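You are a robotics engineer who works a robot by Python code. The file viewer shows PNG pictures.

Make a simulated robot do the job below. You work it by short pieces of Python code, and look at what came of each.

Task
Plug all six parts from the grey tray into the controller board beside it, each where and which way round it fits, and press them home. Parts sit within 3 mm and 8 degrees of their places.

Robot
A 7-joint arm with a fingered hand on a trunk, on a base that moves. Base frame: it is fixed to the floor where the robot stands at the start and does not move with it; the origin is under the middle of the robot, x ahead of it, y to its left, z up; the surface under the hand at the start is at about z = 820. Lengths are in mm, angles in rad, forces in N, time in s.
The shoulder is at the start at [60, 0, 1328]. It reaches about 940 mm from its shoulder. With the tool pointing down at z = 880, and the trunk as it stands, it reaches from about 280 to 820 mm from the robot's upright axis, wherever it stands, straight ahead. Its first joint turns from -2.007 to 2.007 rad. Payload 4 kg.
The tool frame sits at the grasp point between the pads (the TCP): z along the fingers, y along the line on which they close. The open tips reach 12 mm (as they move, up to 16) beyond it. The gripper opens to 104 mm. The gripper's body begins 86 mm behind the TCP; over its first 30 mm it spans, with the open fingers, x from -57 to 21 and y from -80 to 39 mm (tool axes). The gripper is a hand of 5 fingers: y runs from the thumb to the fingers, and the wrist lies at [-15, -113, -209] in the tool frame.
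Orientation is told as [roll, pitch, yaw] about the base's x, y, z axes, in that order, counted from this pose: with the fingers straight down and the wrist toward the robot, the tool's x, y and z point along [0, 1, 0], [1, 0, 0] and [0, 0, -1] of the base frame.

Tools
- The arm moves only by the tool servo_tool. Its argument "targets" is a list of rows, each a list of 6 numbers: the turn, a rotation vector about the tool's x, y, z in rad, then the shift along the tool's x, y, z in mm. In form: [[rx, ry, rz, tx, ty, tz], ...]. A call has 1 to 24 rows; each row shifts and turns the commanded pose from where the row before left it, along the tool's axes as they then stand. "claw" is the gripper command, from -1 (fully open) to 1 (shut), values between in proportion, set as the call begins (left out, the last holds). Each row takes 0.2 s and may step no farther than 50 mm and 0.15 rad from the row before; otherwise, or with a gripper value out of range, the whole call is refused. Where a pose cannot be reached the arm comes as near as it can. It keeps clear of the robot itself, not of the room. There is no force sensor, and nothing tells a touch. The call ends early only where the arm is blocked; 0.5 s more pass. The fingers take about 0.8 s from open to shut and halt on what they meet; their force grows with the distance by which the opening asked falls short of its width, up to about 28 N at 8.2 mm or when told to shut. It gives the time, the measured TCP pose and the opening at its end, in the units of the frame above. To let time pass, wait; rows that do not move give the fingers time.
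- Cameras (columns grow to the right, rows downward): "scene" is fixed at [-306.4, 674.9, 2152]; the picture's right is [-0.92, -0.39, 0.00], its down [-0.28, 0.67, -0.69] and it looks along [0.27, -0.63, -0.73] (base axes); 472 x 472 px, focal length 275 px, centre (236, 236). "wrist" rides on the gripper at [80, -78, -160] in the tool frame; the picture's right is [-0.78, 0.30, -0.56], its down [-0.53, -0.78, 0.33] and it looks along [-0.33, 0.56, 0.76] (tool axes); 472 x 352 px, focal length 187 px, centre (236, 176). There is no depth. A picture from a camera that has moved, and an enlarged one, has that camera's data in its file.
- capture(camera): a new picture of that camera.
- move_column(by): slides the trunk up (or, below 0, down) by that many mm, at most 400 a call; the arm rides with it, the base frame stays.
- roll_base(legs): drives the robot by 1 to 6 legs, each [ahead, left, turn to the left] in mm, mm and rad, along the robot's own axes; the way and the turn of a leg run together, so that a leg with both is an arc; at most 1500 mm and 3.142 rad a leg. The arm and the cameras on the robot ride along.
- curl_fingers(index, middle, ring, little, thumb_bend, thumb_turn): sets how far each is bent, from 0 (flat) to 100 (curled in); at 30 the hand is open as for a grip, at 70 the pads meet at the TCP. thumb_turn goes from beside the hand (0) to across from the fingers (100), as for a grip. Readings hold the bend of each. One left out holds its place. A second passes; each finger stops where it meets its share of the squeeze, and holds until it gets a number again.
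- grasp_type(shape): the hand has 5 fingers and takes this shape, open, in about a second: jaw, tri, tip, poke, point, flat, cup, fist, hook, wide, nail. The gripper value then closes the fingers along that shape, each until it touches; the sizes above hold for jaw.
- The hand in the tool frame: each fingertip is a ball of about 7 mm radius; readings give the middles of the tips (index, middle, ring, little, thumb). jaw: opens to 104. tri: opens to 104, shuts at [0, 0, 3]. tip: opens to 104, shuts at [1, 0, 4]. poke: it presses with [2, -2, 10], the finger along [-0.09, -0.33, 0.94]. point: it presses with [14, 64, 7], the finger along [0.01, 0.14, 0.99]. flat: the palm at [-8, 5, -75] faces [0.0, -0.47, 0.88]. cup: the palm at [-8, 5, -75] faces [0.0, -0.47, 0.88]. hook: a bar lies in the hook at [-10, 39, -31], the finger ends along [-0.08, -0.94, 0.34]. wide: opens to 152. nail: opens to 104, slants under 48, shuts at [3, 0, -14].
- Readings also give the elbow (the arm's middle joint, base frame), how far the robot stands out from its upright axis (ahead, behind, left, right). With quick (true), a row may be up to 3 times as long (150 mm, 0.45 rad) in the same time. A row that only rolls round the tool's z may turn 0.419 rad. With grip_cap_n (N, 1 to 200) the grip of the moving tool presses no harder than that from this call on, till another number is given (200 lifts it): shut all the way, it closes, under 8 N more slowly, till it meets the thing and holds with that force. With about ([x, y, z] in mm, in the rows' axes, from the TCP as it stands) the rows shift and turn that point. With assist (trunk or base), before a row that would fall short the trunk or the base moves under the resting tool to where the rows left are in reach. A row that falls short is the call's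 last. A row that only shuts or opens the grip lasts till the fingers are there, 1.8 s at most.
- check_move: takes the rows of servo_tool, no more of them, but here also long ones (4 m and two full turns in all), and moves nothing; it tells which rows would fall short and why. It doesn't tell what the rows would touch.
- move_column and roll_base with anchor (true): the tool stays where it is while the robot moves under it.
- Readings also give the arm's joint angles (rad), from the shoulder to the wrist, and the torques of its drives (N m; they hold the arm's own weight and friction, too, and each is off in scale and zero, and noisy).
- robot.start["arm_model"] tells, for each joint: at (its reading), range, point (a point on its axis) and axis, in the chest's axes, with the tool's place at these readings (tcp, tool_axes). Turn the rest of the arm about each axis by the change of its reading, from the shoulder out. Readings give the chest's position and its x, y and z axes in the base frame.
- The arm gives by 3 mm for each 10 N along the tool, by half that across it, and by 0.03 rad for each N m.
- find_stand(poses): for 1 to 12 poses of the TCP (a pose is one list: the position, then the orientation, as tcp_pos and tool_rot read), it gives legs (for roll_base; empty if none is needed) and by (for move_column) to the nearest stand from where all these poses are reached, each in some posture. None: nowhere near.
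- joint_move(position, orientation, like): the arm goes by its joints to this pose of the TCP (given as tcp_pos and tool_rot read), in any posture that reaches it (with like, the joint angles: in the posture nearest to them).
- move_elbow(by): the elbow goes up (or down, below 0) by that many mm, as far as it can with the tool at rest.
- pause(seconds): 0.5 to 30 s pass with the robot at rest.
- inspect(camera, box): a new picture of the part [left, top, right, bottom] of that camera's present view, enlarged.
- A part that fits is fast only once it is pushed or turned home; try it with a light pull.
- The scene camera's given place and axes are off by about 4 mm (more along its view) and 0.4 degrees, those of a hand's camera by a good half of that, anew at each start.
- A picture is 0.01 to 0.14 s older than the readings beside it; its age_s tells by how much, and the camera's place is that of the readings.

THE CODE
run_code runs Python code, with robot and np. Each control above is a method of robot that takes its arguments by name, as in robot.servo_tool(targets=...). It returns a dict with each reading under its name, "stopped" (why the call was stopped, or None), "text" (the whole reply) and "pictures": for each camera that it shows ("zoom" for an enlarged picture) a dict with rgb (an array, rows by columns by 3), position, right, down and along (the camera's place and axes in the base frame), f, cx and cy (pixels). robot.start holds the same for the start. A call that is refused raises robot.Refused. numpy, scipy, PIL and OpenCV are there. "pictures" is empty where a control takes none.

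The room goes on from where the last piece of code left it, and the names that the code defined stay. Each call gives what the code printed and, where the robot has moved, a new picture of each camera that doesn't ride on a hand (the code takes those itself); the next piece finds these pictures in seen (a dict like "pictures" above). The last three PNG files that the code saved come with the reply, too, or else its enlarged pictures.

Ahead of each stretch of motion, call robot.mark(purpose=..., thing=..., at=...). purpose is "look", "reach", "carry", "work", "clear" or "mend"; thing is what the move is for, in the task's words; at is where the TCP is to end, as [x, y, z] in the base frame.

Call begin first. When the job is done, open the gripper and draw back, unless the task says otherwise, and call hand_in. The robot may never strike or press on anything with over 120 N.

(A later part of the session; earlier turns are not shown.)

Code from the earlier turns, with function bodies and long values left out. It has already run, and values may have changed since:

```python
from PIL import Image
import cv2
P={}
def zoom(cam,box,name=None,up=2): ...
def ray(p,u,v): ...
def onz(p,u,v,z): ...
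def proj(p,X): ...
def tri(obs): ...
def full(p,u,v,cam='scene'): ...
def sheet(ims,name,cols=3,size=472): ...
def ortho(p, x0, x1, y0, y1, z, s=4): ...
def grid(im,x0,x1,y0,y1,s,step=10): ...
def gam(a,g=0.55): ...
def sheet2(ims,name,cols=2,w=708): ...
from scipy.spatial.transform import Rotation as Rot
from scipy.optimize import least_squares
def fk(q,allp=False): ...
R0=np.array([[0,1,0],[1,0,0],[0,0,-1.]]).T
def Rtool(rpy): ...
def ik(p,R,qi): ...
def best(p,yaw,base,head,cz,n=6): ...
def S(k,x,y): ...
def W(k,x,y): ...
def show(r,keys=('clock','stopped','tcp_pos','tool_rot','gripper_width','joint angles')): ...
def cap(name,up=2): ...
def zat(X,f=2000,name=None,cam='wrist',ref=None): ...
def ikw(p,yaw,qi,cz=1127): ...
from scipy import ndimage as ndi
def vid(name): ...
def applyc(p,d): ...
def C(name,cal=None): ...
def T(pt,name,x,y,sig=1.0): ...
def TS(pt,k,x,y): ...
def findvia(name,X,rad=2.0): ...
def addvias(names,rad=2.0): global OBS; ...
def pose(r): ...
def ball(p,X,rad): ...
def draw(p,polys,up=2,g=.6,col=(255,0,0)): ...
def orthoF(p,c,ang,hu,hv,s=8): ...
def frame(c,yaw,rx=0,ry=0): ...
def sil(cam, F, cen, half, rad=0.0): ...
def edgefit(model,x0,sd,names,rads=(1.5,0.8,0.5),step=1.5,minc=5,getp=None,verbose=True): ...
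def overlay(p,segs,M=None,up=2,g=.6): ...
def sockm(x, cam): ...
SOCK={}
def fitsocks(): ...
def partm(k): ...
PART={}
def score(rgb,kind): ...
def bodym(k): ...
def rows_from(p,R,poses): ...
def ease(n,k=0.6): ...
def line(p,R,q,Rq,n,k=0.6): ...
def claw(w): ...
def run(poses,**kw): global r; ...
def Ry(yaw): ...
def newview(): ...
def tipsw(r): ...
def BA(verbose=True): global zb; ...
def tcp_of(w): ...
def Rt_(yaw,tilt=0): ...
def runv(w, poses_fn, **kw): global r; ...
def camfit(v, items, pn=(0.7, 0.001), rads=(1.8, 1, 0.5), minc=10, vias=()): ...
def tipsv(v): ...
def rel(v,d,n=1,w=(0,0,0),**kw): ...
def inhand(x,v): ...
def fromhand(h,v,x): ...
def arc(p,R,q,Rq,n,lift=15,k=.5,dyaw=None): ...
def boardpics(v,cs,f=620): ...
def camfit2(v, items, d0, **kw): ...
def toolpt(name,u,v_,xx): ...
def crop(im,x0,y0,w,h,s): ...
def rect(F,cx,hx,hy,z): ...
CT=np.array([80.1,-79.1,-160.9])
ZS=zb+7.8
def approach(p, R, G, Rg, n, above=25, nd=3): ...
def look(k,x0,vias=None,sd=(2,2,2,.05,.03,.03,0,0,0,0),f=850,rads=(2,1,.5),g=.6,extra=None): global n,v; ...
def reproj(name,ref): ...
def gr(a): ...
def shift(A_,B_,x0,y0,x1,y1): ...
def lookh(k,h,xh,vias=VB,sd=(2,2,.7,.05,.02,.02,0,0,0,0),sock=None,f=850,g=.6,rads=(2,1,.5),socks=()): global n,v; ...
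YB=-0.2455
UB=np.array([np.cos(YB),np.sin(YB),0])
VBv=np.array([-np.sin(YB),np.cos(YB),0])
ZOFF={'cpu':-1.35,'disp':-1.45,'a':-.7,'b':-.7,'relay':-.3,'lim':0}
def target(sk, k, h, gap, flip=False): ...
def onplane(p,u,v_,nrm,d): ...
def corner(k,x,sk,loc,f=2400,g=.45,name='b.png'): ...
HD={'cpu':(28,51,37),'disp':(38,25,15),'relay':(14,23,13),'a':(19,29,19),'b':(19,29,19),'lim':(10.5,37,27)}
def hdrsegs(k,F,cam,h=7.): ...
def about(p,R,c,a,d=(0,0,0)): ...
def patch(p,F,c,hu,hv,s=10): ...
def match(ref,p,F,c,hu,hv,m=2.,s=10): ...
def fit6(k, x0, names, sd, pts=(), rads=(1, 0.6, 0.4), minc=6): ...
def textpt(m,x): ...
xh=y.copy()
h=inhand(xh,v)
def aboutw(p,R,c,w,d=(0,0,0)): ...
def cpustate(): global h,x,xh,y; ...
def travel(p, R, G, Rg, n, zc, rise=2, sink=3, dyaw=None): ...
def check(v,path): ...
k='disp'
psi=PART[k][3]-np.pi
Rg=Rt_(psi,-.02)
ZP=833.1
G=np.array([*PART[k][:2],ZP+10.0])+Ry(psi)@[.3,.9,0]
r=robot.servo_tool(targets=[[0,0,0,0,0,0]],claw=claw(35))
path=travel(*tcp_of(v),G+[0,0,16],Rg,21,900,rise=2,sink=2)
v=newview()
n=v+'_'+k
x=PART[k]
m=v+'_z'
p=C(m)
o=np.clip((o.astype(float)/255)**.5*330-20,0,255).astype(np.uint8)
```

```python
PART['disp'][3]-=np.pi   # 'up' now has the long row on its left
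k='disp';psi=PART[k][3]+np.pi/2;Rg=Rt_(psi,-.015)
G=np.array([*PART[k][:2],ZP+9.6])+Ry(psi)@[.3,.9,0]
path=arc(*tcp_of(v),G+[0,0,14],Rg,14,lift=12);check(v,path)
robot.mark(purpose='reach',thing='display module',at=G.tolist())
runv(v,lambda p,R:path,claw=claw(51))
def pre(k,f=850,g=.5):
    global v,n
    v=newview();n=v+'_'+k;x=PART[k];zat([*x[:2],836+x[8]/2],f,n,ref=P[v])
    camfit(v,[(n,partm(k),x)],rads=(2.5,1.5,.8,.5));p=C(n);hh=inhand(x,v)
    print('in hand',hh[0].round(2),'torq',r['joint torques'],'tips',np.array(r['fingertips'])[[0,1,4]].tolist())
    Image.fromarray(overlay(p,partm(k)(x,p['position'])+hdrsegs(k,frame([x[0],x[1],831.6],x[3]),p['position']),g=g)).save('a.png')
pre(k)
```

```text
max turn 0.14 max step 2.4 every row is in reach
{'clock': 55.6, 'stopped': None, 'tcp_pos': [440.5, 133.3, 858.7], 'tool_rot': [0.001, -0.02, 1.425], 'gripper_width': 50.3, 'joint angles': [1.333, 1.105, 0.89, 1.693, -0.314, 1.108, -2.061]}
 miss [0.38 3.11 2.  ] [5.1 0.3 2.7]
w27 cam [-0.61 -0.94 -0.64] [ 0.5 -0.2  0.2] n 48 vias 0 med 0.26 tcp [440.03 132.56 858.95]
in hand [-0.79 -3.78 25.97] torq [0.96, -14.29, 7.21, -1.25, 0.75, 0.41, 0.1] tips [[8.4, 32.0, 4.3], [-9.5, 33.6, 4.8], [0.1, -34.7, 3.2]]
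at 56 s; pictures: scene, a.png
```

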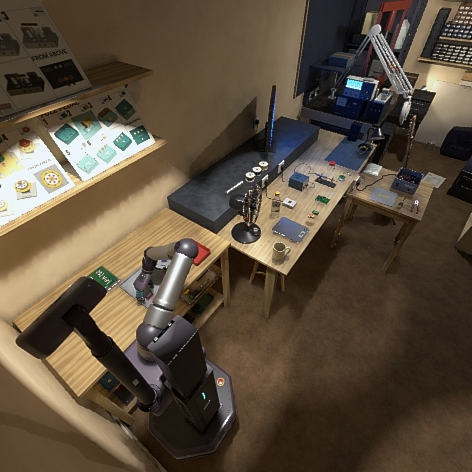

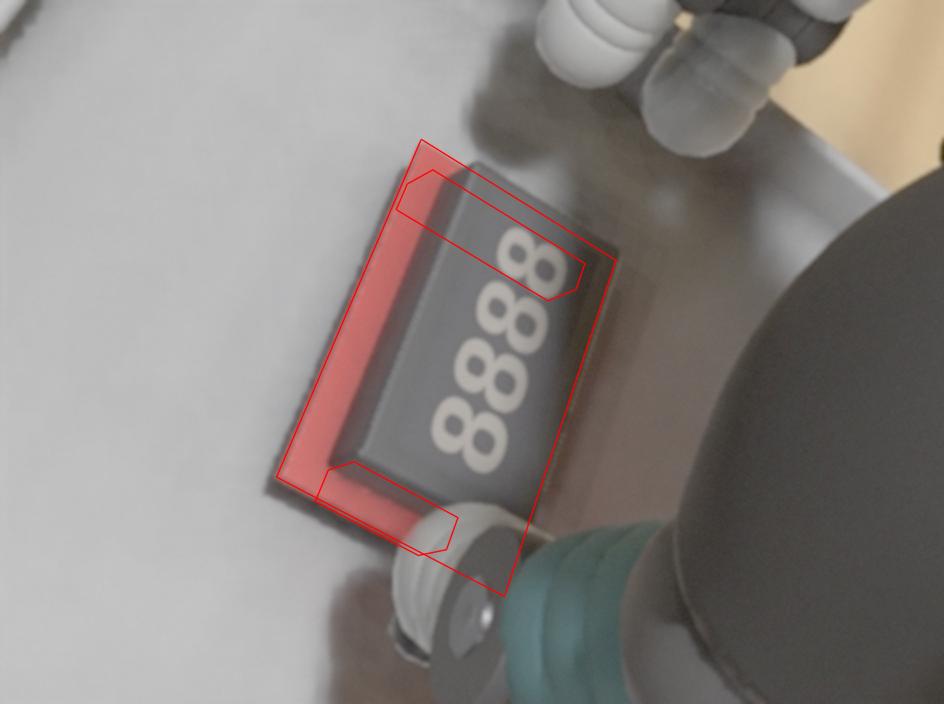

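```python
def descend(p,R,G,Rg,n=4):
    w=Rot.from_matrix(Rg@R.T).as_rotvec();out=[]
    for i,s in enumerate(ease(n,.8)):
        a=min(1,(i+1)/(n/2));q=p+(G-p)*[a,a,s];out.append((q,Rot.from_rotvec(w*a).as_matrix()@R))
    return out
runv(v,lambda p,R:descend(p,R,G,Rg))
pre(k)
```

```text
{'clock': 56.8, 'stopped': None, 'tcp_pos': [441.4, 130.5, 843.0], 'tool_rot': [0.0, -0.015, 1.424], 'gripper_width': 50.3, 'joint angles': [1.323, 1.134, 0.869, 1.684, -0.333, 1.082, -2.07]}
 miss [1.28 0.31 0.3 ] [-0.   0.   1.7]
w28 cam [-0.18  0.07 -0.54] [ 0.  -0.1  0. ] n 46 vias 0 med 0.25 tcp [440.66 130.87 842.89]
in hand [ 0.15 -1.8   9.96] torq [1.08, -13.83, 6.57, -1.52, 0.58, 0.47, -0.02] tips [[8.4, 32.0, 4.3], [-9.5, 33.6, 4.8], [0.1, -34.7, 3.2]]
at 57 s; pictures: scene, a.png
```

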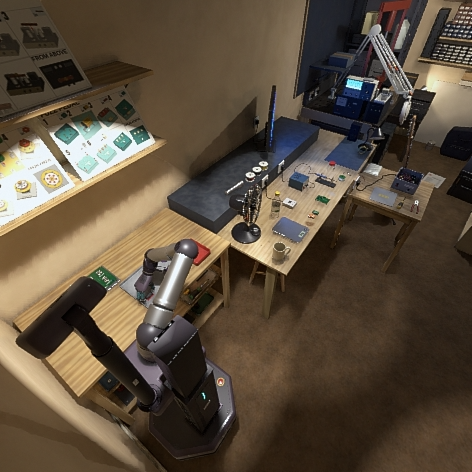

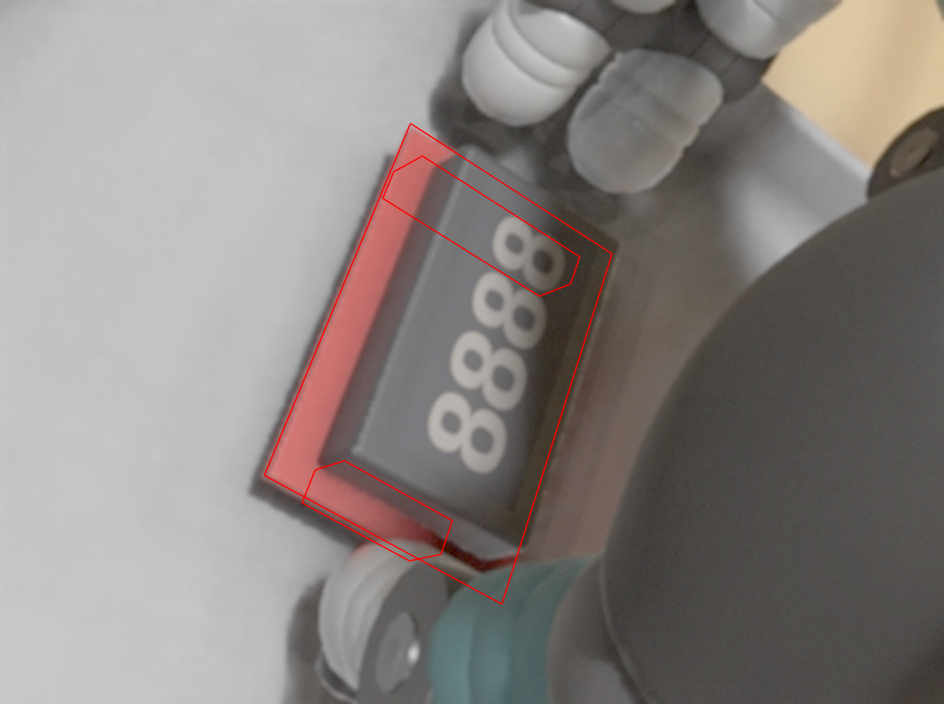

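```python
def patch(p,F,c,hu,hv,s=10):
    o,R=F;a=hu-(np.arange(int(2*hu*s))+.5)/s;b=hv-(np.arange(int(2*hv*s))+.5)/s
    X=o+R@np.array(c,float)+a[:,None,None]*R[:,0]+b[None,:,None]*R[:,1]
    uv=proj(p,X).astype(np.float32);g=np.log(cv2.remap(p['rgb'],uv[...,0]-.5,uv[...,1]-.5,cv2.INTER_CUBIC).astype(np.float32).mean(2)+5)
    return (ndi.gaussian_filter(g,2)-ndi.gaussian_filter(g,10)).astype(np.float32)
TRK={}
def learn(k,m,L):
    x=PART[k];F=frame(x[:3],x[3]);TRK[k]=[(np.array(c,float),hu,hv,patch(C(m),F,c,hu,hv)) for c,hu,hv in L]
def tracked(k,m,x):
    F=frame(x[:3],*x[3:6]);out=[]
    for c,hu,hv,rf in TRK.get(k,[]):
        d,sc=match(rf,C(m),F,c,hu,hv,1.8)
        if sc>.7:out.append((c,m,proj(C(m),F[0]+F[1]@(c+[d[0],d[1],0]))))
    return out
def state(k,vias=None,sock=None,f=800,g=.55,sd=(2,2,.6,.05,.03,.03),flip=False,rads=(1.5,.8,.5)):
    global v,n,h,xh
    v=newview();n=v+'_'+k;zat(fromhand(h,v,xh)[:3]+[0,0,xh[8]/2],f,n,ref=P[v])
    if vias is not None:camfit(v,[],pn=(.9,.001),rads=(1.8,1.2,.8),vias=boardpics(v,vias)+[n])
    x0=fromhand(h,v,xh);pts=tracked(k,n,x0)
    y,s=fit6(k,x0,[n],sd,pts,rads=rads);p=C(n);h1=inhand(y,v)
    print(v,'pts',len(pts),'in hand',h1[0].round(2),'slid',(h1[0]-h[0]).round(2),(1e3*Rot.from_matrix(h1[1]@h[1].T).as_rotvec()).round(0),'sd',s[:3].round(2),'tilt',y[4:6].round(3),'torq',r['joint torques'][:4],'tips',np.array(r['fingertips'])[[0,1,4]].tolist())
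    ex=[]
    if sock:
        ex=sockm(SOCK[sock],p['position']);o,R=frame(y[:3],*y[3:6]);S0=np.array([*SOCK[sock][:2],ZS]);sp,L1,L2=HD[k];sg=-1 if flip else 1
        print('   yaw',round((y[3]-YB+np.pi/2)%np.pi-np.pi/2,4),end=' ')
        for L in[[L1/2,sp/2],[-L1/2,sp/2],[L2/2,-sp/2],[-L2/2,-sp/2]]:
            d=o+R@[L[0],L[1],ZOFF[k]-7]-S0;print([round(float(a),2) for a in(d@UB-sg*L[0],d@VBv-sg*L[1],d[2])],end=' ')
        print()
    h=h1;xh=y
    Image.fromarray(overlay(p,partm(k)(y,p['position'])+ex,[(0,q[2]) for q in pts],g=g)).save('a.png');return y
learn('disp',n,[([0,7.5,9.2],6.5,7.5),([0,-7.5,9.2],6.5,7.5)])
xh=PART[k].copy();h=inhand(xh,v)
r=robot.servo_tool(targets=[[0,0,0,0,0,0]],claw=1,grip_cap_n=6);show(r)
y=state(k,sd=(2,2,.4,.05,.01,.01))
```

```text
{'clock': 58.5, 'stopped': None, 'tcp_pos': [441.4, 130.4, 842.9], 'tool_rot': [-0.001, -0.014, 1.424], 'gripper_width': 35.6, 'joint angles': [1.323, 1.134, 0.869, 1.684, -0.333, 1.082, -2.07]}
w29 pts 2 in hand [ 0.38 -1.15  9.62] slid [ 0.23  0.65 -0.33] [-0.  2.  4.] sd [0.13 0.13 0.25] tilt [-0.     0.002] torq [1.8, -14.44, 7.09, -0.98] tips [[8.2, 23.8, 3.6], [-8.0, 24.5, 4.1], [-0.4, -27.3, 3.1]]
at 59 s; pictures: scene, a.png
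```

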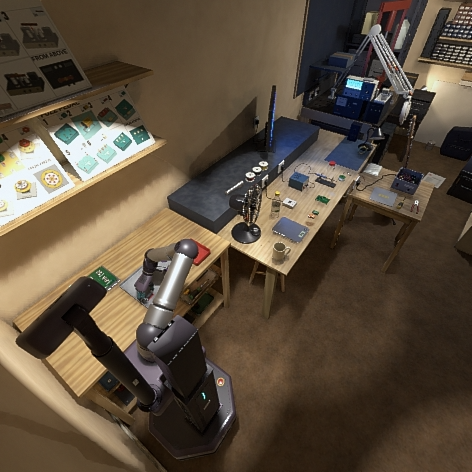

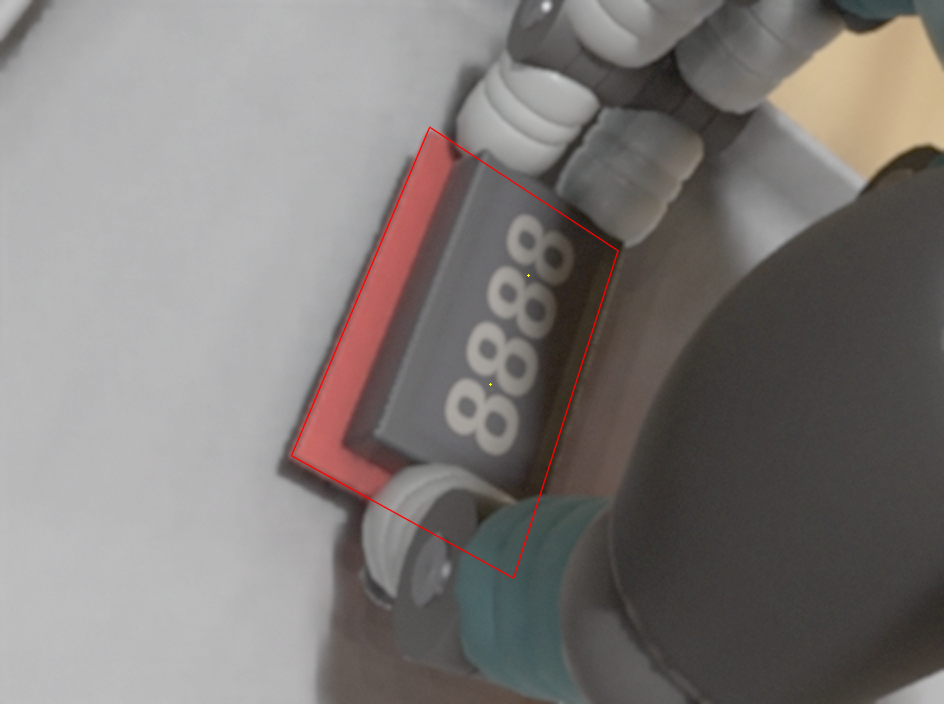

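```python
ZOFF['disp']=-1.4
q,Rq=target('disp',k,h,4.0,flip=True);print(q,Rot.from_matrix(Rq@R0.T).as_euler('xyz'))
robot.mark(purpose='carry',thing='display module',at=q.tolist())
p,R=tcp_of(v);mid=p+(q-p)*.22;mid[2]=882
Rm=Rot.from_euler('z',-1.0).as_matrix()@R
path=travel(p,R,mid,Rm,11,882,rise=2,sink=1);check(v,path)
runv(v,lambda p,R:path)
y=state(k)
```

```text
[811.55068886 180.48592992 868.80074835] [-0.00316069 -0.01427438 -1.80809247]
max turn 0.139 max step 14.8 every row is in reach
{'clock': 61.3, 'stopped': None, 'tcp_pos': [522.9, 140.6, 881.1], 'tool_rot': [0.0, -0.009, 0.418], 'gripper_width': 35.4, 'joint angles': [1.309, 0.916, 0.852, 1.927, 0.012, 0.375, -1.41]}
 miss [ 0.39 -1.47 -0.9 ] [-0.7  5.5 -8.2]
w30 pts 2 in hand [ 0.95 -1.66  8.59] slid [ 0.57 -0.51 -1.03] [ 3.  3. -0.] sd [0.2  0.07 0.3 ] tilt [-0.009  0.008] torq [1.05, -12.49, 6.12, -1.9] tips [[8.2, 23.8, 3.6], [-8.0, 24.5, 4.1], [-0.4, -27.3, 3.1]]
at 61 s; pictures: scene, a.png
```

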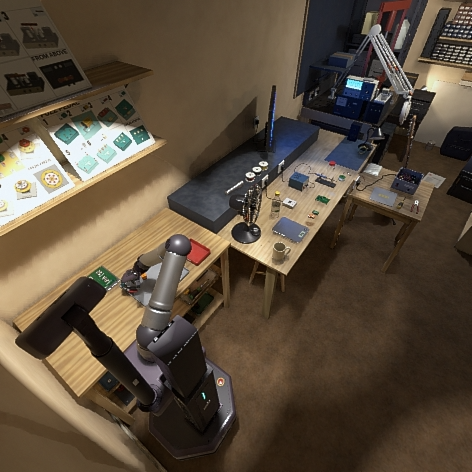

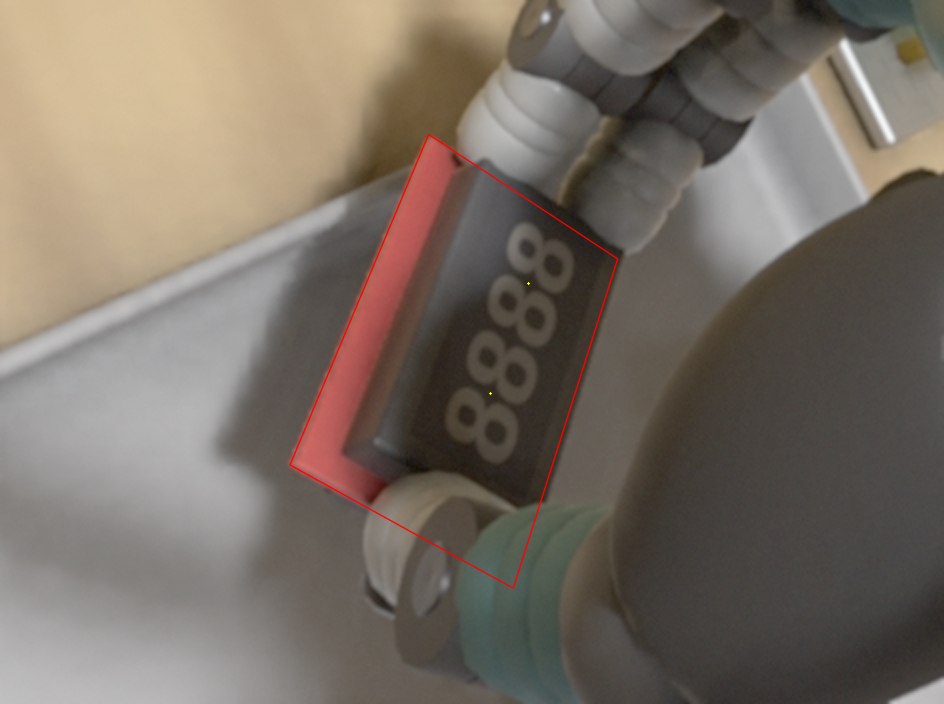

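```python
def setdepth(z):
    # slide the in-hand estimate along the line of sight to the height known from the tray
    global h,xh
    d=h[0]-CT;h=(CT+d*(z-CT[2])/d[2],h[1]);xh=fromhand(h,v,xh)
setdepth(9.85)
q,Rq=target('disp',k,h,4.0,flip=True)
path=travel(*tcp_of(v),q,Rq,21,884,rise=0,sink=1);check(v,path)
runv(v,lambda p,R:path)
VB=[[835,215,840],[805,100,840],[750,250,840]]
SDH=(2,2,.06,.05,.02,.02)
y=state(k,VB,'disp',flip=True,sd=SDH)
```

```text
max turn 0.133 max step 17.4 every row is in reach
{'clock': 67.1, 'stopped': None, 'tcp_pos': [813.8, 179.7, 871.3], 'tool_rot': [-0.003, -0.02, -1.806], 'gripper_width': 35.0, 'joint angles': [-0.422, 1.604, -1.461, 0.648, 0.84, 1.361, 1.45]}
 miss [ 2.18 -0.87  2.27] [-3.5 -2.8  2.3]
w31 cam [ 0.23 -0.13 -0.61] [ 0.6 -0.2 -1.8] n 0 vias 28 med 0.23 tcp [812.32 180.36 870.64]
w31 pts 2 in hand [ 0.19 -1.4   9.81] slid [-0.18 -0.32 -0.04] [-10. -45.   3.] sd [0.05 0.07 0.06] tilt [ 0.012 -0.041] torq [1.67, -21.41, -4.38, 0.29] tips [[8.2, 23.8, 3.6], [-8.0, 24.5, 4.1], [-0.1, -25.4, 3.1]]
   yaw -0.0022 [0.21, 0.2, 6.39] [0.19, 0.14, 5.37] [0.28, 0.19, 5.74] [0.26, 0.15, 5.13]
at 67 s; pictures: scene, a.png
```

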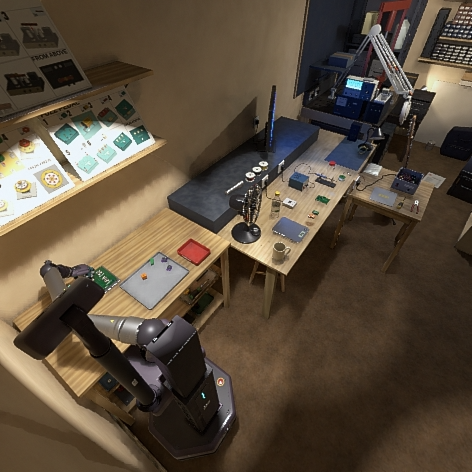

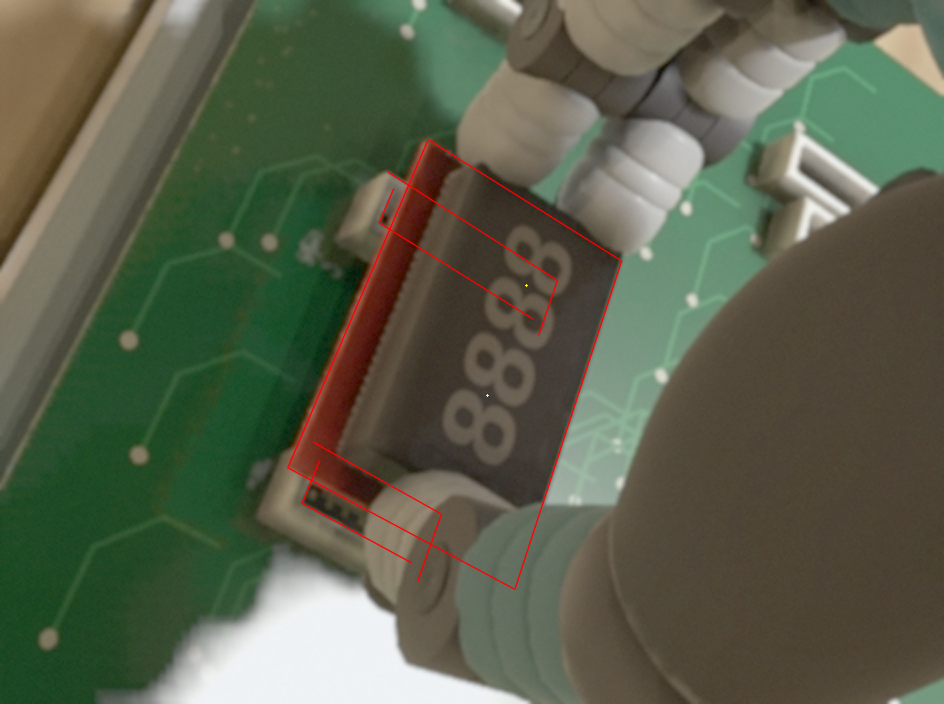

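```python
def fitpts(k,m,x0,sd=(2,2,.05,.05,.004,.004)):
    pts=tracked(k,m,x0);sd=np.array(sd);x=x0.copy()
    def f(y):
        o,R=frame(x0[:3]+y[:3]*sd[:3],*(x0[3:6]+y[3:]*sd[3:]))
        return np.concatenate([y]+[(proj(C(m),o+R@L)-uv)/C(m)['f']*200/.03 for L,_,uv in pts])
    x[:6]+=least_squares(f,np.zeros(6)).x*sd;return x,len(pts)
def report(k,y,sock,flip):
    o,R=frame(y[:3],*y[3:6]);S0=np.array([*SOCK[sock][:2],ZS]);sp,L1,L2=HD[k];sg=-1 if flip else 1;D=[]
    for L in[[L1/2,sp/2],[-L1/2,sp/2],[L2/2,-sp/2],[-L2/2,-sp/2]]:
        d=o+R@[L[0],L[1],ZOFF[k]-7]-S0;D.append([d@UB-sg*L[0],d@VBv-sg*L[1],d[2]])
    e=(y[3]-YB+np.pi/2)%np.pi-np.pi/2
    print('   yaw',round(e,4),'tilt',y[4:6].round(3),'pins',np.round(D,2).tolist());return np.mean(D,0),e
hG=inhand(PART['disp'],'w28');hG=(hG[0]+[.1,.7,-.1],hG[1])
for w in['w29','w30','w31']:
    y,c_=fitpts(k,w+'_disp',fromhand(hG,w,xh));h1=inhand(y,w);print(w,c_,h1[0].round(2),(1e3*Rot.from_matrix(h1[1]@hG[1].T).as_rotvec()).round(0))
h=h1;xh=y;report(k,y,'disp',True)
```

```text
w29 2 [ 0.23 -1.01  9.85] [-3. -0.  2.]
w30 2 [ 0.26 -0.98  9.85] [-3. -0.  4.]
w31 2 [ 0.48 -1.43  9.85] [-1. -0.  6.]
   yaw -0.0007 tilt [ 0.005 -0.002] pins [[0.84, 0.27, 5.72], [0.84, 0.25, 5.67], [0.87, 0.26, 5.53], [0.87, 0.25, 5.5]]
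at 67 s; pictures: none, as the robot has not moved
```

```python
robot.mark(purpose='work',thing='display module',at=[811.7,180.5,858])
d=-.6*UB-.15*VBv
runv(v,lambda p,R:[(p+d+[0,0,-z_],R) for z_ in(1.5,4,6,8,10)])
h0=h;y=state(k,VB,'disp',flip=True,sd=(2,2,.15,.05,.006,.006))
y,c_=fitpts(k,n,fromhand(h0,v,xh));report(k,y,'disp',True);print(inhand(y,v)[0])
corner(k,y,'disp',[-10,-19,-4])
```

```text
{'clock': 68.5, 'stopped': None, 'tcp_pos': [812.5, 180.5, 863.8], 'tool_rot': [0.0, -0.018, -1.806], 'gripper_width': 34.7, 'joint angles': [-0.426, 1.613, -1.454, 0.654, 0.84, 1.347, 1.456]}
 miss [0.8  0.14 3.16] [ 0.2 -3.3  0.9]
w32 cam [-0.41 -0.71 -1.42] [ 0.5  0.4 -1.3] n 0 vias 26 med 0.27 tcp [811.29 180.62 864.18]
w32 pts 2 in hand [ 0.48 -1.24  9.63] slid [-0.    0.19 -0.23] [ 3.  2. -6.] sd [0.1  0.08 0.14] tilt [0.002 0.003] torq [2.56, -16.64, -2.05, 0.64] tips [[8.9, 25.9, 3.5], [-9.5, 23.4, 3.7], [0.2, -26.7, 3.1]]
   yaw 0.0073 [0.01, 0.0, -0.63] [0.01, 0.18, -0.55] [-0.27, 0.04, -0.69] [-0.27, 0.14, -0.65] 
   yaw 0.0033 tilt [0.006 0.001] pins [[-0.32, -0.18, -0.77], [-0.32, -0.1, -0.74], [-0.45, -0.16, -0.98], [-0.45, -0.12, -0.96]]
[ 0.24156416 -1.04306522  9.85811419]
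at 69 s; pictures: scene, a.png, b.png
```

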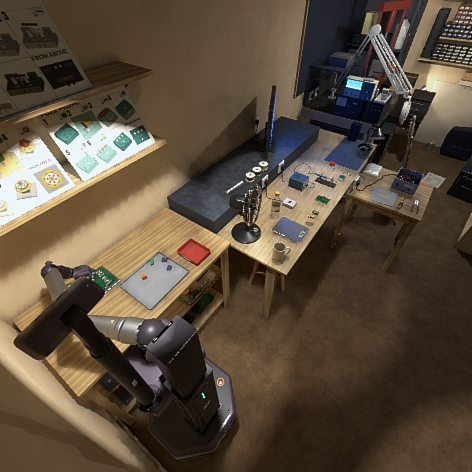

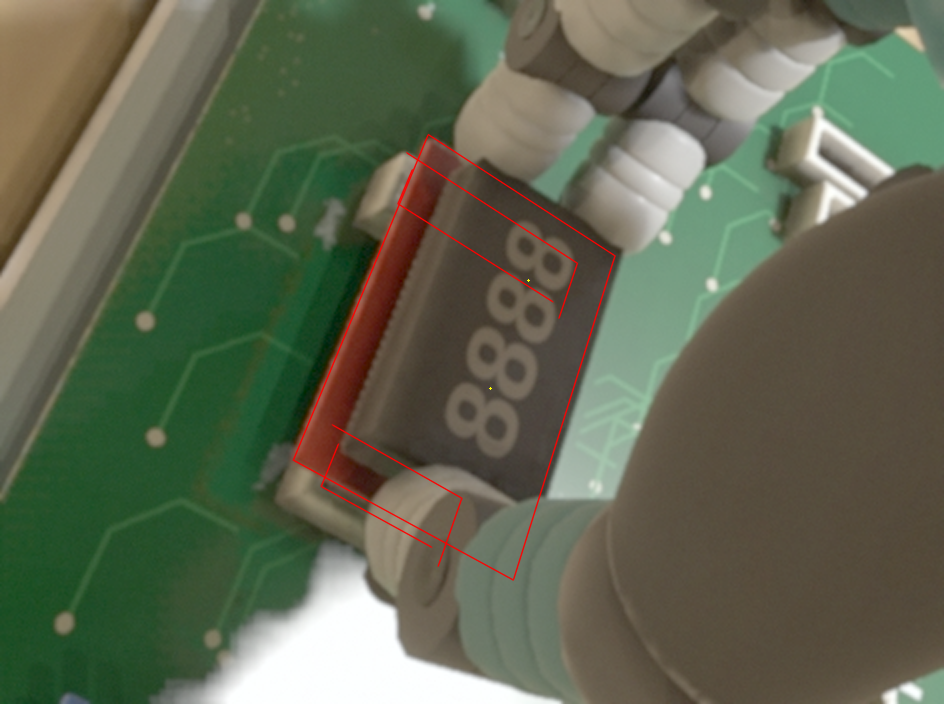

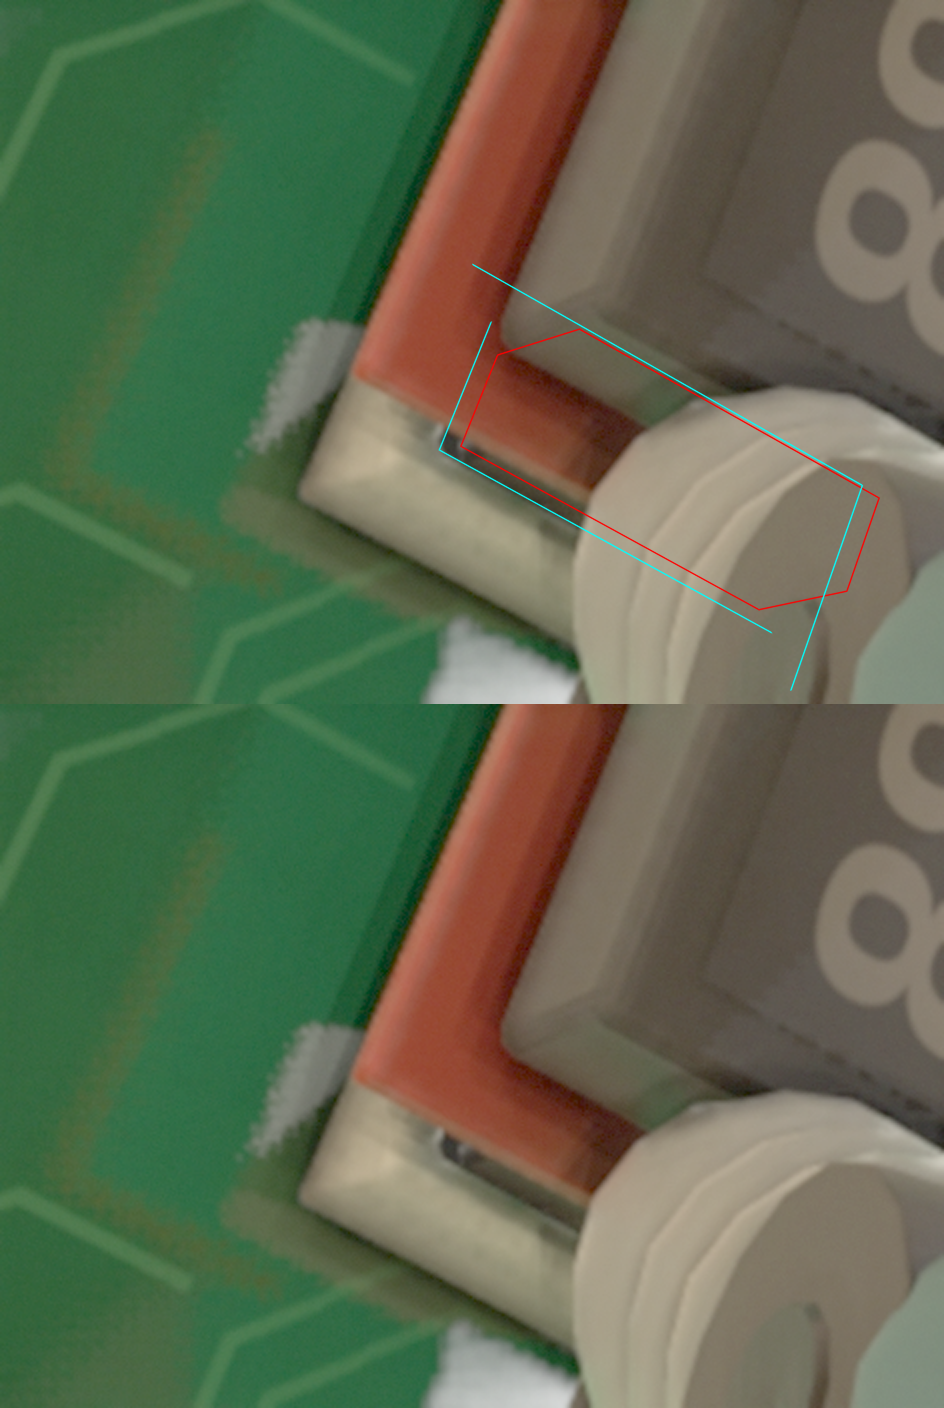

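```python
z0=tcp_of(v)[0][2];over=10-(870.64-z0)
runv(v,lambda p,R:[(p+.15*UB*min(1,z_/3)+[0,0,-z_],R) for z_ in(1.5,4,7,10,13,15.5,17)],claw=1,grip_cap_n=15)
y=state(k,VB,'disp',flip=True,sd=(2,2,.3,.05,.01,.01))
over+=17-(z0-tcp_of(v)[0][2]);print('overtravel',over)
corner(k,y,'disp',[-10,-19,-4])
```

```text
{'clock': 70.1, 'stopped': None, 'tcp_pos': [812.0, 179.7, 857.7], 'tool_rot': [0.001, -0.03, -1.804], 'gripper_width': 34.2, 'joint angles': [-0.414, 1.628, -1.45, 0.628, 0.833, 1.344, 1.477]}
 miss [ 0.57 -0.88 10.52] [-10.4   1.5   1.1]
w33 cam [-0.58  0.1  -1.52] [-0.5  0.8  1.1] n 0 vias 26 med 0.25 tcp [811.82 180.04 857.19]
w33 pts 2 in hand [-0.37 -1.26  9.12] slid [-0.85 -0.02 -0.51] [ -2. -46.  -5.] sd [0.18 0.14 0.27] tilt [ 0.014 -0.04 ] torq [2.96, -8.0, 3.03, 0.61] tips [[8.9, 23.1, 4.1], [-7.5, 24.5, 3.0], [-0.3, -26.3, 2.6]]
   yaw 0.0113 [-0.43, -0.64, -6.35] [-0.45, -0.37, -7.35] [-0.87, -0.59, -7.07] [-0.88, -0.43, -7.67] 
overtravel 13.552057168150554
at 70 s; pictures: scene, a.png, b.png
```

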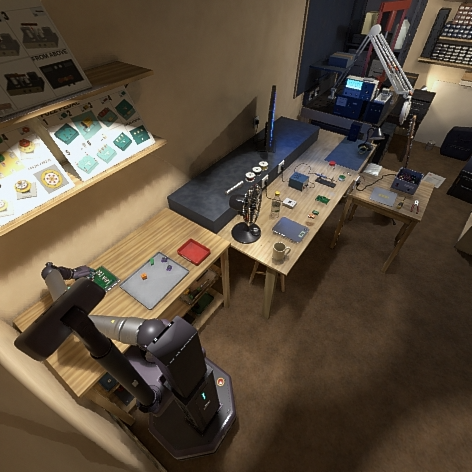

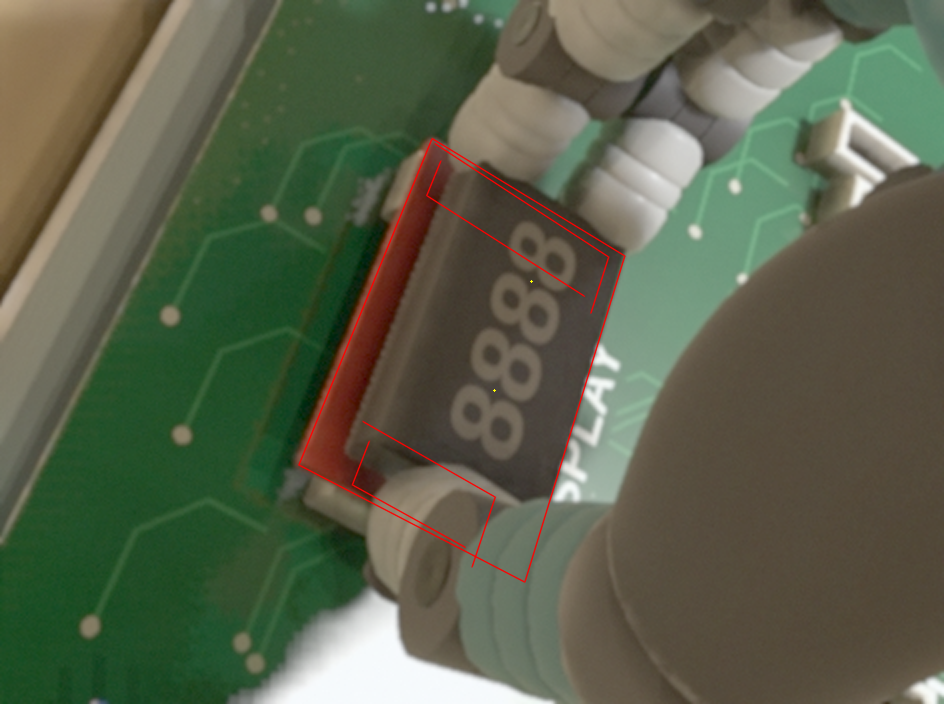

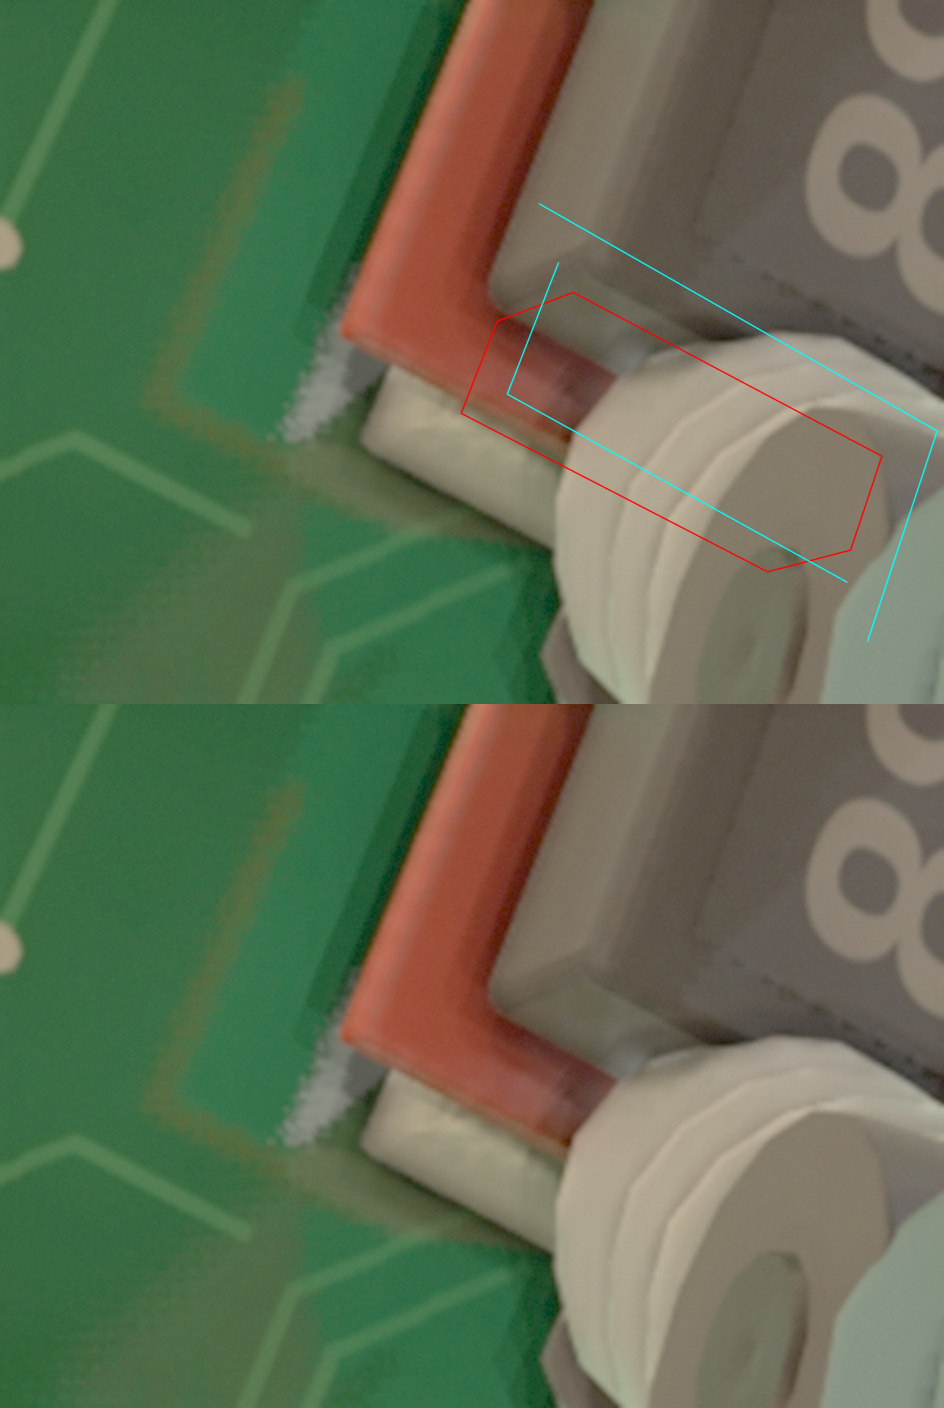

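```python
def seatfit(k,m,sock,flip):
    # height and tilt from the tracked marks, with the part held to the socket's middle
    x0=PART[k].copy();x0[:2]=SOCK[sock][:2];x0[2]=ZS+.5-ZOFF[k];x0[3]=YB+(np.pi if flip else 0);x0[4:6]=0
    y,c_=fitpts(k,m,x0,sd=(.25,.25,2,.01,.004,.004));print('   seat: marks',c_,'underside over rim',round(y[2]+ZOFF[k]-ZS,2),'uv',np.round([(y[:3]-x0[:3])@UB,(y[:3]-x0[:3])@VBv],2));return y
seatfit(k,n,'disp',True)
rel(v,[0,0,16.5],3)
y=state(k,VB,'disp',flip=True,sd=(2,2,.3,.05,.01,.01));seatfit(k,n,'disp',True)
```

```text
seat: marks 2 underside over rim 0.31 uv [ 0.27 -0.05]
{'clock': 70.9, 'stopped': None, 'tcp_pos': [813.0, 178.8, 859.0], 'tool_rot': [-0.004, -0.022, -1.807], 'gripper_width': 33.2, 'joint angles': [-0.422, 1.634, -1.487, 0.642, 0.876, 1.356, 1.457]}
 miss [  1.18  -1.24 -14.69] [ 8.1  5.2 -2.4]
w34 cam [ 0.63 -0.41 -0.99] [-0.1  0.2  0.7] n 0 vias 27 med 0.18 tcp [811.74 180.32 858.54]
w34 pts 2 in hand [ 1.02 -2.15  8.33] slid [ 1.39 -0.89 -0.78] [6. 7. 8.] sd [0.15 0.11 0.23] tilt [ 0.001 -0.04 ] torq [1.53, -21.48, -3.96, 1.47] tips [[8.9, 23.1, 4.1], [-7.5, 24.5, 3.9], [-0.3, -26.3, 2.6]]
   yaw 0.0027 [0.58, 0.81, -4.49] [0.56, 0.88, -5.48] [0.47, 0.82, -4.71] [0.46, 0.86, -5.31] 
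   seat: marks 2 underside over rim 0.34 uv [ 0.29 -0.02]
at 71 s; pictures: scene, a.png
```

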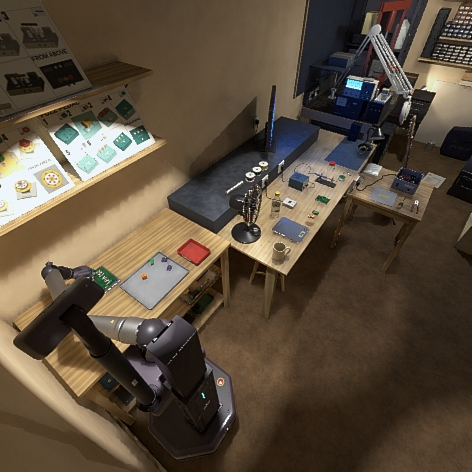

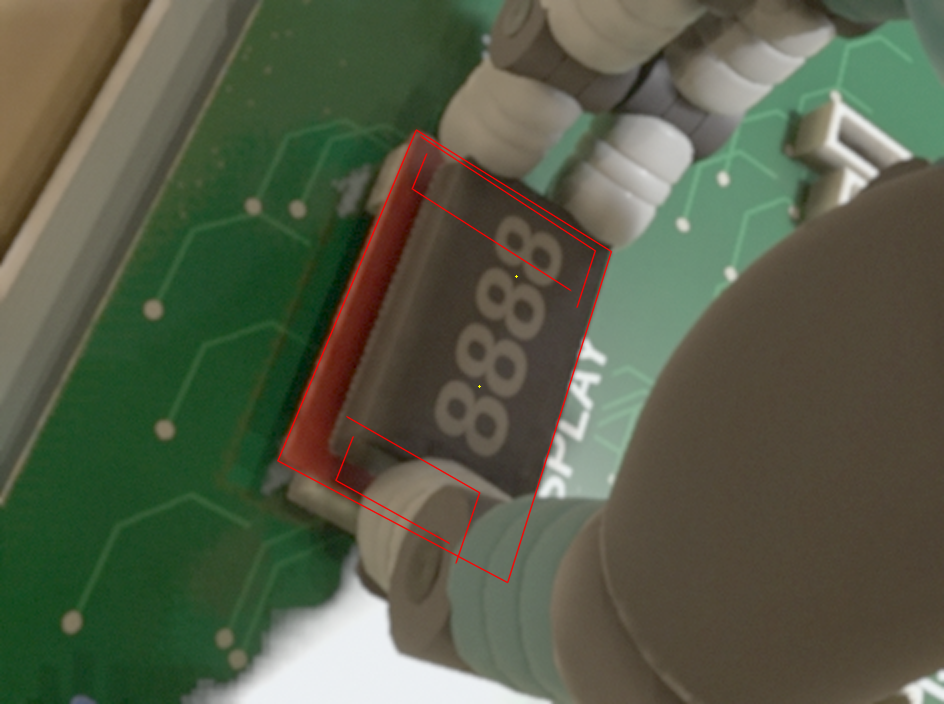

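```python
def plane(m,a,b):
    p=C(m);nn=np.cross(ray(p,a[0]/1.5,a[1]/1.5),ray(p,b[0]/1.5,b[1]/1.5));nn/=np.linalg.norm(nn);return nn,nn@p['position']
n1,d1=plane('w2_a',(623,0),(437,528));n2,d2=plane('w1_a',(708,312),(430,528))
for uu in(490,520):
    X=np.linalg.solve(np.array([n1,n2,UB]),[d1,d2,uu]);print('right rim',round(X@UB,1),round(X@VBv,1),X[2].round(1))
vr=X@VBv;zr=X[2]
for a_ in[(708,283),(268,0)]:
    X=onz(C('w2_lim'),a_[0]/1.5,a_[1]/1.5,zr);print('far rim',round(X@UB,1),round(X@VBv,1))
for kk,psi,w_ in[('a',PART['a'][3]-np.pi/2,27),('lim',PART['lim'][3]+np.pi/2,27)]:
    c=np.array([*PART[kk][:2],0]);print(kk,round(c@UB,1),round(c@VBv,1),np.degrees(psi).round(1))
    for t in[[9,w_/2+7.5,0],[-9,w_/2+7.5,0],[0,-w_/2-7,0]]:
        X=c+Ry(psi)@t;print('   tip',round(X@UB,1),round(X@VBv,1))
```

```text
right rim 490.0 -18.9 842.1
right rim 520.0 -18.3 842.3
far rim 587.0 13.4
far rim 585.5 88.3
a 514.4 7.0 -62.4
   tip 535.1 -2.7
   tip 521.6 -14.6
   tip 500.8 22.3
lim 560.0 63.1 37.5
   tip 566.0 85.1
   tip 580.1 74.0
   tip 547.3 47.0
at 71 s; pictures: none, as the robot has not moved
```

```python
robot.mark(purpose='clear',thing='display module',at=[812,180,900])
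r=robot.servo_tool(targets=[[0,0,0,0,0,0]],claw=claw(49));show(r)
k='relay';psi=PART[k][3]-np.pi/2;Rg=Rt_(psi,-.015)
G=np.array([*PART[k][:2],831.8+14+3.6])+Ry(psi)@[.3,.9,0]
path=travel(*tcp_of(v),G+[0,0,24],Rg,17,902,rise=2,sink=1);check(v,path)
robot.mark(purpose='reach',thing='relay',at=G.tolist())
runv(v,lambda p,R:path)
pre(k,g=.7)
```

```text
{'clock': 72.4, 'stopped': None, 'tcp_pos': [812.0, 180.8, 860.6], 'tool_rot': [-0.003, -0.02, -1.808], 'gripper_width': 49.1, 'joint angles': [-0.424, 1.63, -1.485, 0.648, 0.876, 1.354, 1.452]}
max turn 0.099 max step 25.8 every row is in reach
{'clock': 77.0, 'stopped': None, 'tcp_pos': [539.2, 34.8, 876.0], 'tool_rot': [0.002, -0.018, -0.616], 'gripper_width': 49.1, 'joint angles': [-0.045, 0.927, -0.827, 1.927, 2.035, 0.651, -1.812]}
 miss [ 1.01 -0.43  2.6 ] [-0.1 -3.6 -1.5]
w35 cam [-0.78  0.07  0.47] [ 0.  -0.2  0.1] n 86 vias 0 med 0.27 tcp [537.41  34.72 874.4 ]
in hand [ 0.46 -1.28 42.51] torq [0.74, -12.93, -3.06, -2.3, 0.68, 0.23, 0.04] tips [[9.4, 31.9, 3.9], [-8.5, 32.2, 4.2], [0.7, -32.8, 3.0]]
at 77 s; pictures: scene, a.png
```

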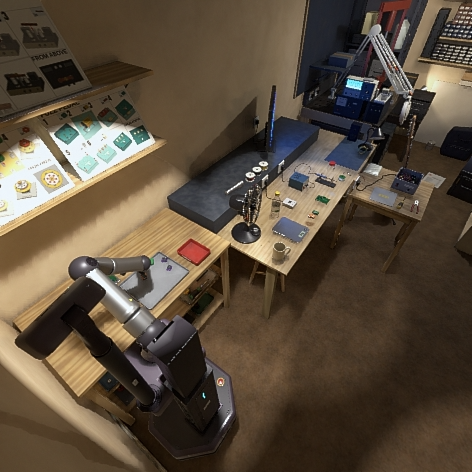

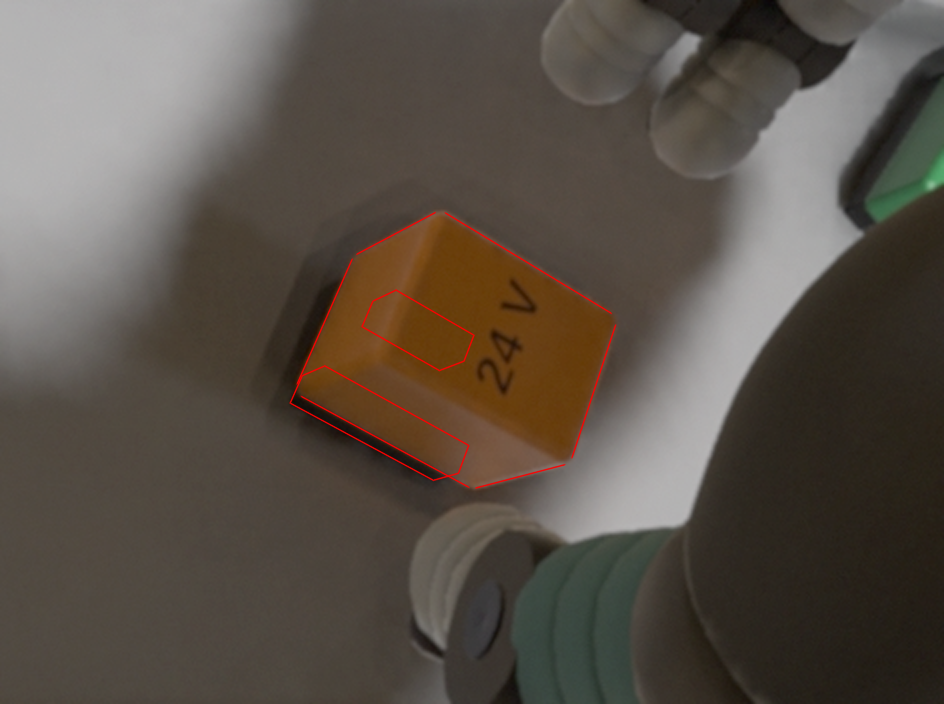

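```python
runv(v,lambda p,R:descend(p,R,G,Rg),claw=claw(32))
pre(k,g=.7)
learn(k,n,[([0,3.6,24.5],4.,4.2),([0,-4.5,24.5],4.,3.2)])
xh=PART[k].copy();h=inhand(xh,v);h0=h
r=robot.servo_tool(targets=[[0,0,0,0,0,0]],claw=1,grip_cap_n=8);show(r)
y=state(k,sd=(2,2,.1,.05,.01,.01),g=.7)
```

```text
{'clock': 78.4, 'stopped': None, 'tcp_pos': [538.8, 36.2, 849.8], 'tool_rot': [0.002, -0.018, -0.616], 'gripper_width': 33.6, 'joint angles': [-0.037, 1.0, -0.805, 1.915, 2.135, 0.672, -1.871]}
 miss [0.61 0.97 0.4 ] [-0.1 -3.6 -1.5]
w36 cam [-0.04 -0.03  0.32] [0.2 0.1 0.1] n 78 vias 0 med 0.27 tcp [538.64  35.62 848.55]
in hand [-0.91 -1.33 16.66] torq [0.92, -13.77, -4.01, -1.87, 0.54, 0.47, 0.05] tips [[7.8, 23.0, 4.3], [-8.1, 23.9, 4.3], [-0.1, -24.3, 3.1]]
{'clock': 80.3, 'stopped': None, 'tcp_pos': [538.4, 36.6, 849.6], 'tool_rot': [0.002, -0.018, -0.616], 'gripper_width': 19.1, 'joint angles': [-0.037, 1.0, -0.805, 1.916, 2.136, 0.674, -1.873]}
w37 pts 2 in hand [-1.53 -0.86 16.64] slid [-0.61  0.47 -0.02] [ 20. -12.  28.] sd [0.06 0.09 0.09] tilt [0.02  0.012] torq [0.97, -14.16, -3.73, -2.1] tips [[8.4, 15.6, 4.4], [-8.3, 15.2, 2.1], [0.8, -16.4, 3.4]]
at 80 s; pictures: scene, a.png
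```

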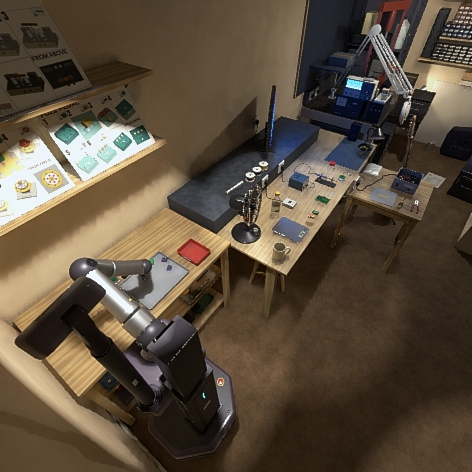

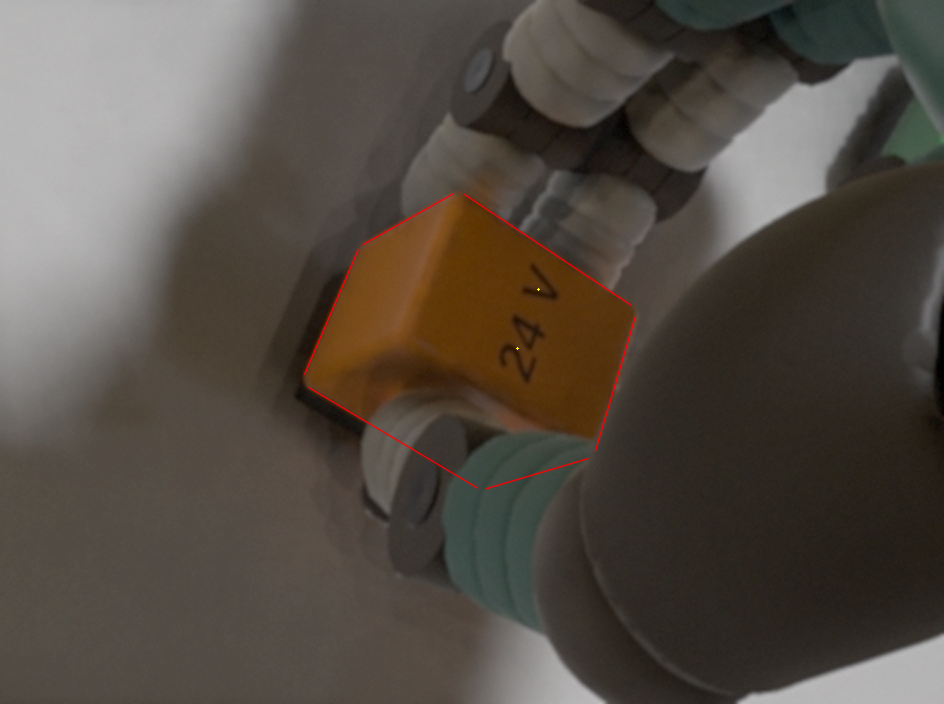

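```python
q,Rq=target('relay',k,h,3.5);print(q,Rot.from_matrix(Rq@R0.T).as_euler('xyz'))
robot.mark(purpose='carry',thing='relay',at=q.tolist())
path=travel(*tcp_of(v),q,Rq,17,890,rise=2,sink=1);check(v,path)
runv(v,lambda p,R:path)
VB=[[835,150,840],[790,95,840],[745,170,840]]
y=state(k,VB,'relay',sd=(2,2,.5,.05,.02,.02),g=.7)
corner(k,y,'relay',[8,7,-4])
```

```text
[796.3659843  112.99038761 874.24183732] [ 0.0130708  -0.03709588 -1.78818491]
max turn 0.098 max step 22.4 every row is in reach
{'clock': 84.3, 'stopped': None, 'tcp_pos': [797.1, 112.2, 874.3], 'tool_rot': [0.007, -0.038, -1.79], 'gripper_width': 18.5, 'joint angles': [-0.358, 1.604, -1.461, 0.719, 0.846, 1.251, 1.34]}
 miss [ 0.73 -0.79  0.06] [ 0.4  6.1 -2. ]
w38 cam [-0.2  -0.91  0.59] [ 0.5 -0.1 -0. ] n 0 vias 11 med 0.23 tcp [795.53 113.07 874.21]
w38 pts 2 in hand [-1.06 -1.13 16.22] slid [ 0.46 -0.27 -0.42] [ -3.  25. -20.] sd [0.13 0.14 0.24] tilt [-0.003 -0.018] torq [1.82, -20.67, -4.57, 0.43] tips [[7.6, 14.7, 3.7], [-8.9, 15.9, 4.2], [0.8, -16.4, 3.4]]
   yaw 0.0199 [-0.48, 0.4, 4.08] [-0.47, -0.06, 3.66] [-0.2, 0.3, 4.02] [-0.2, 0.04, 3.79]
at 84 s; pictures: scene, a.png, b.png
```

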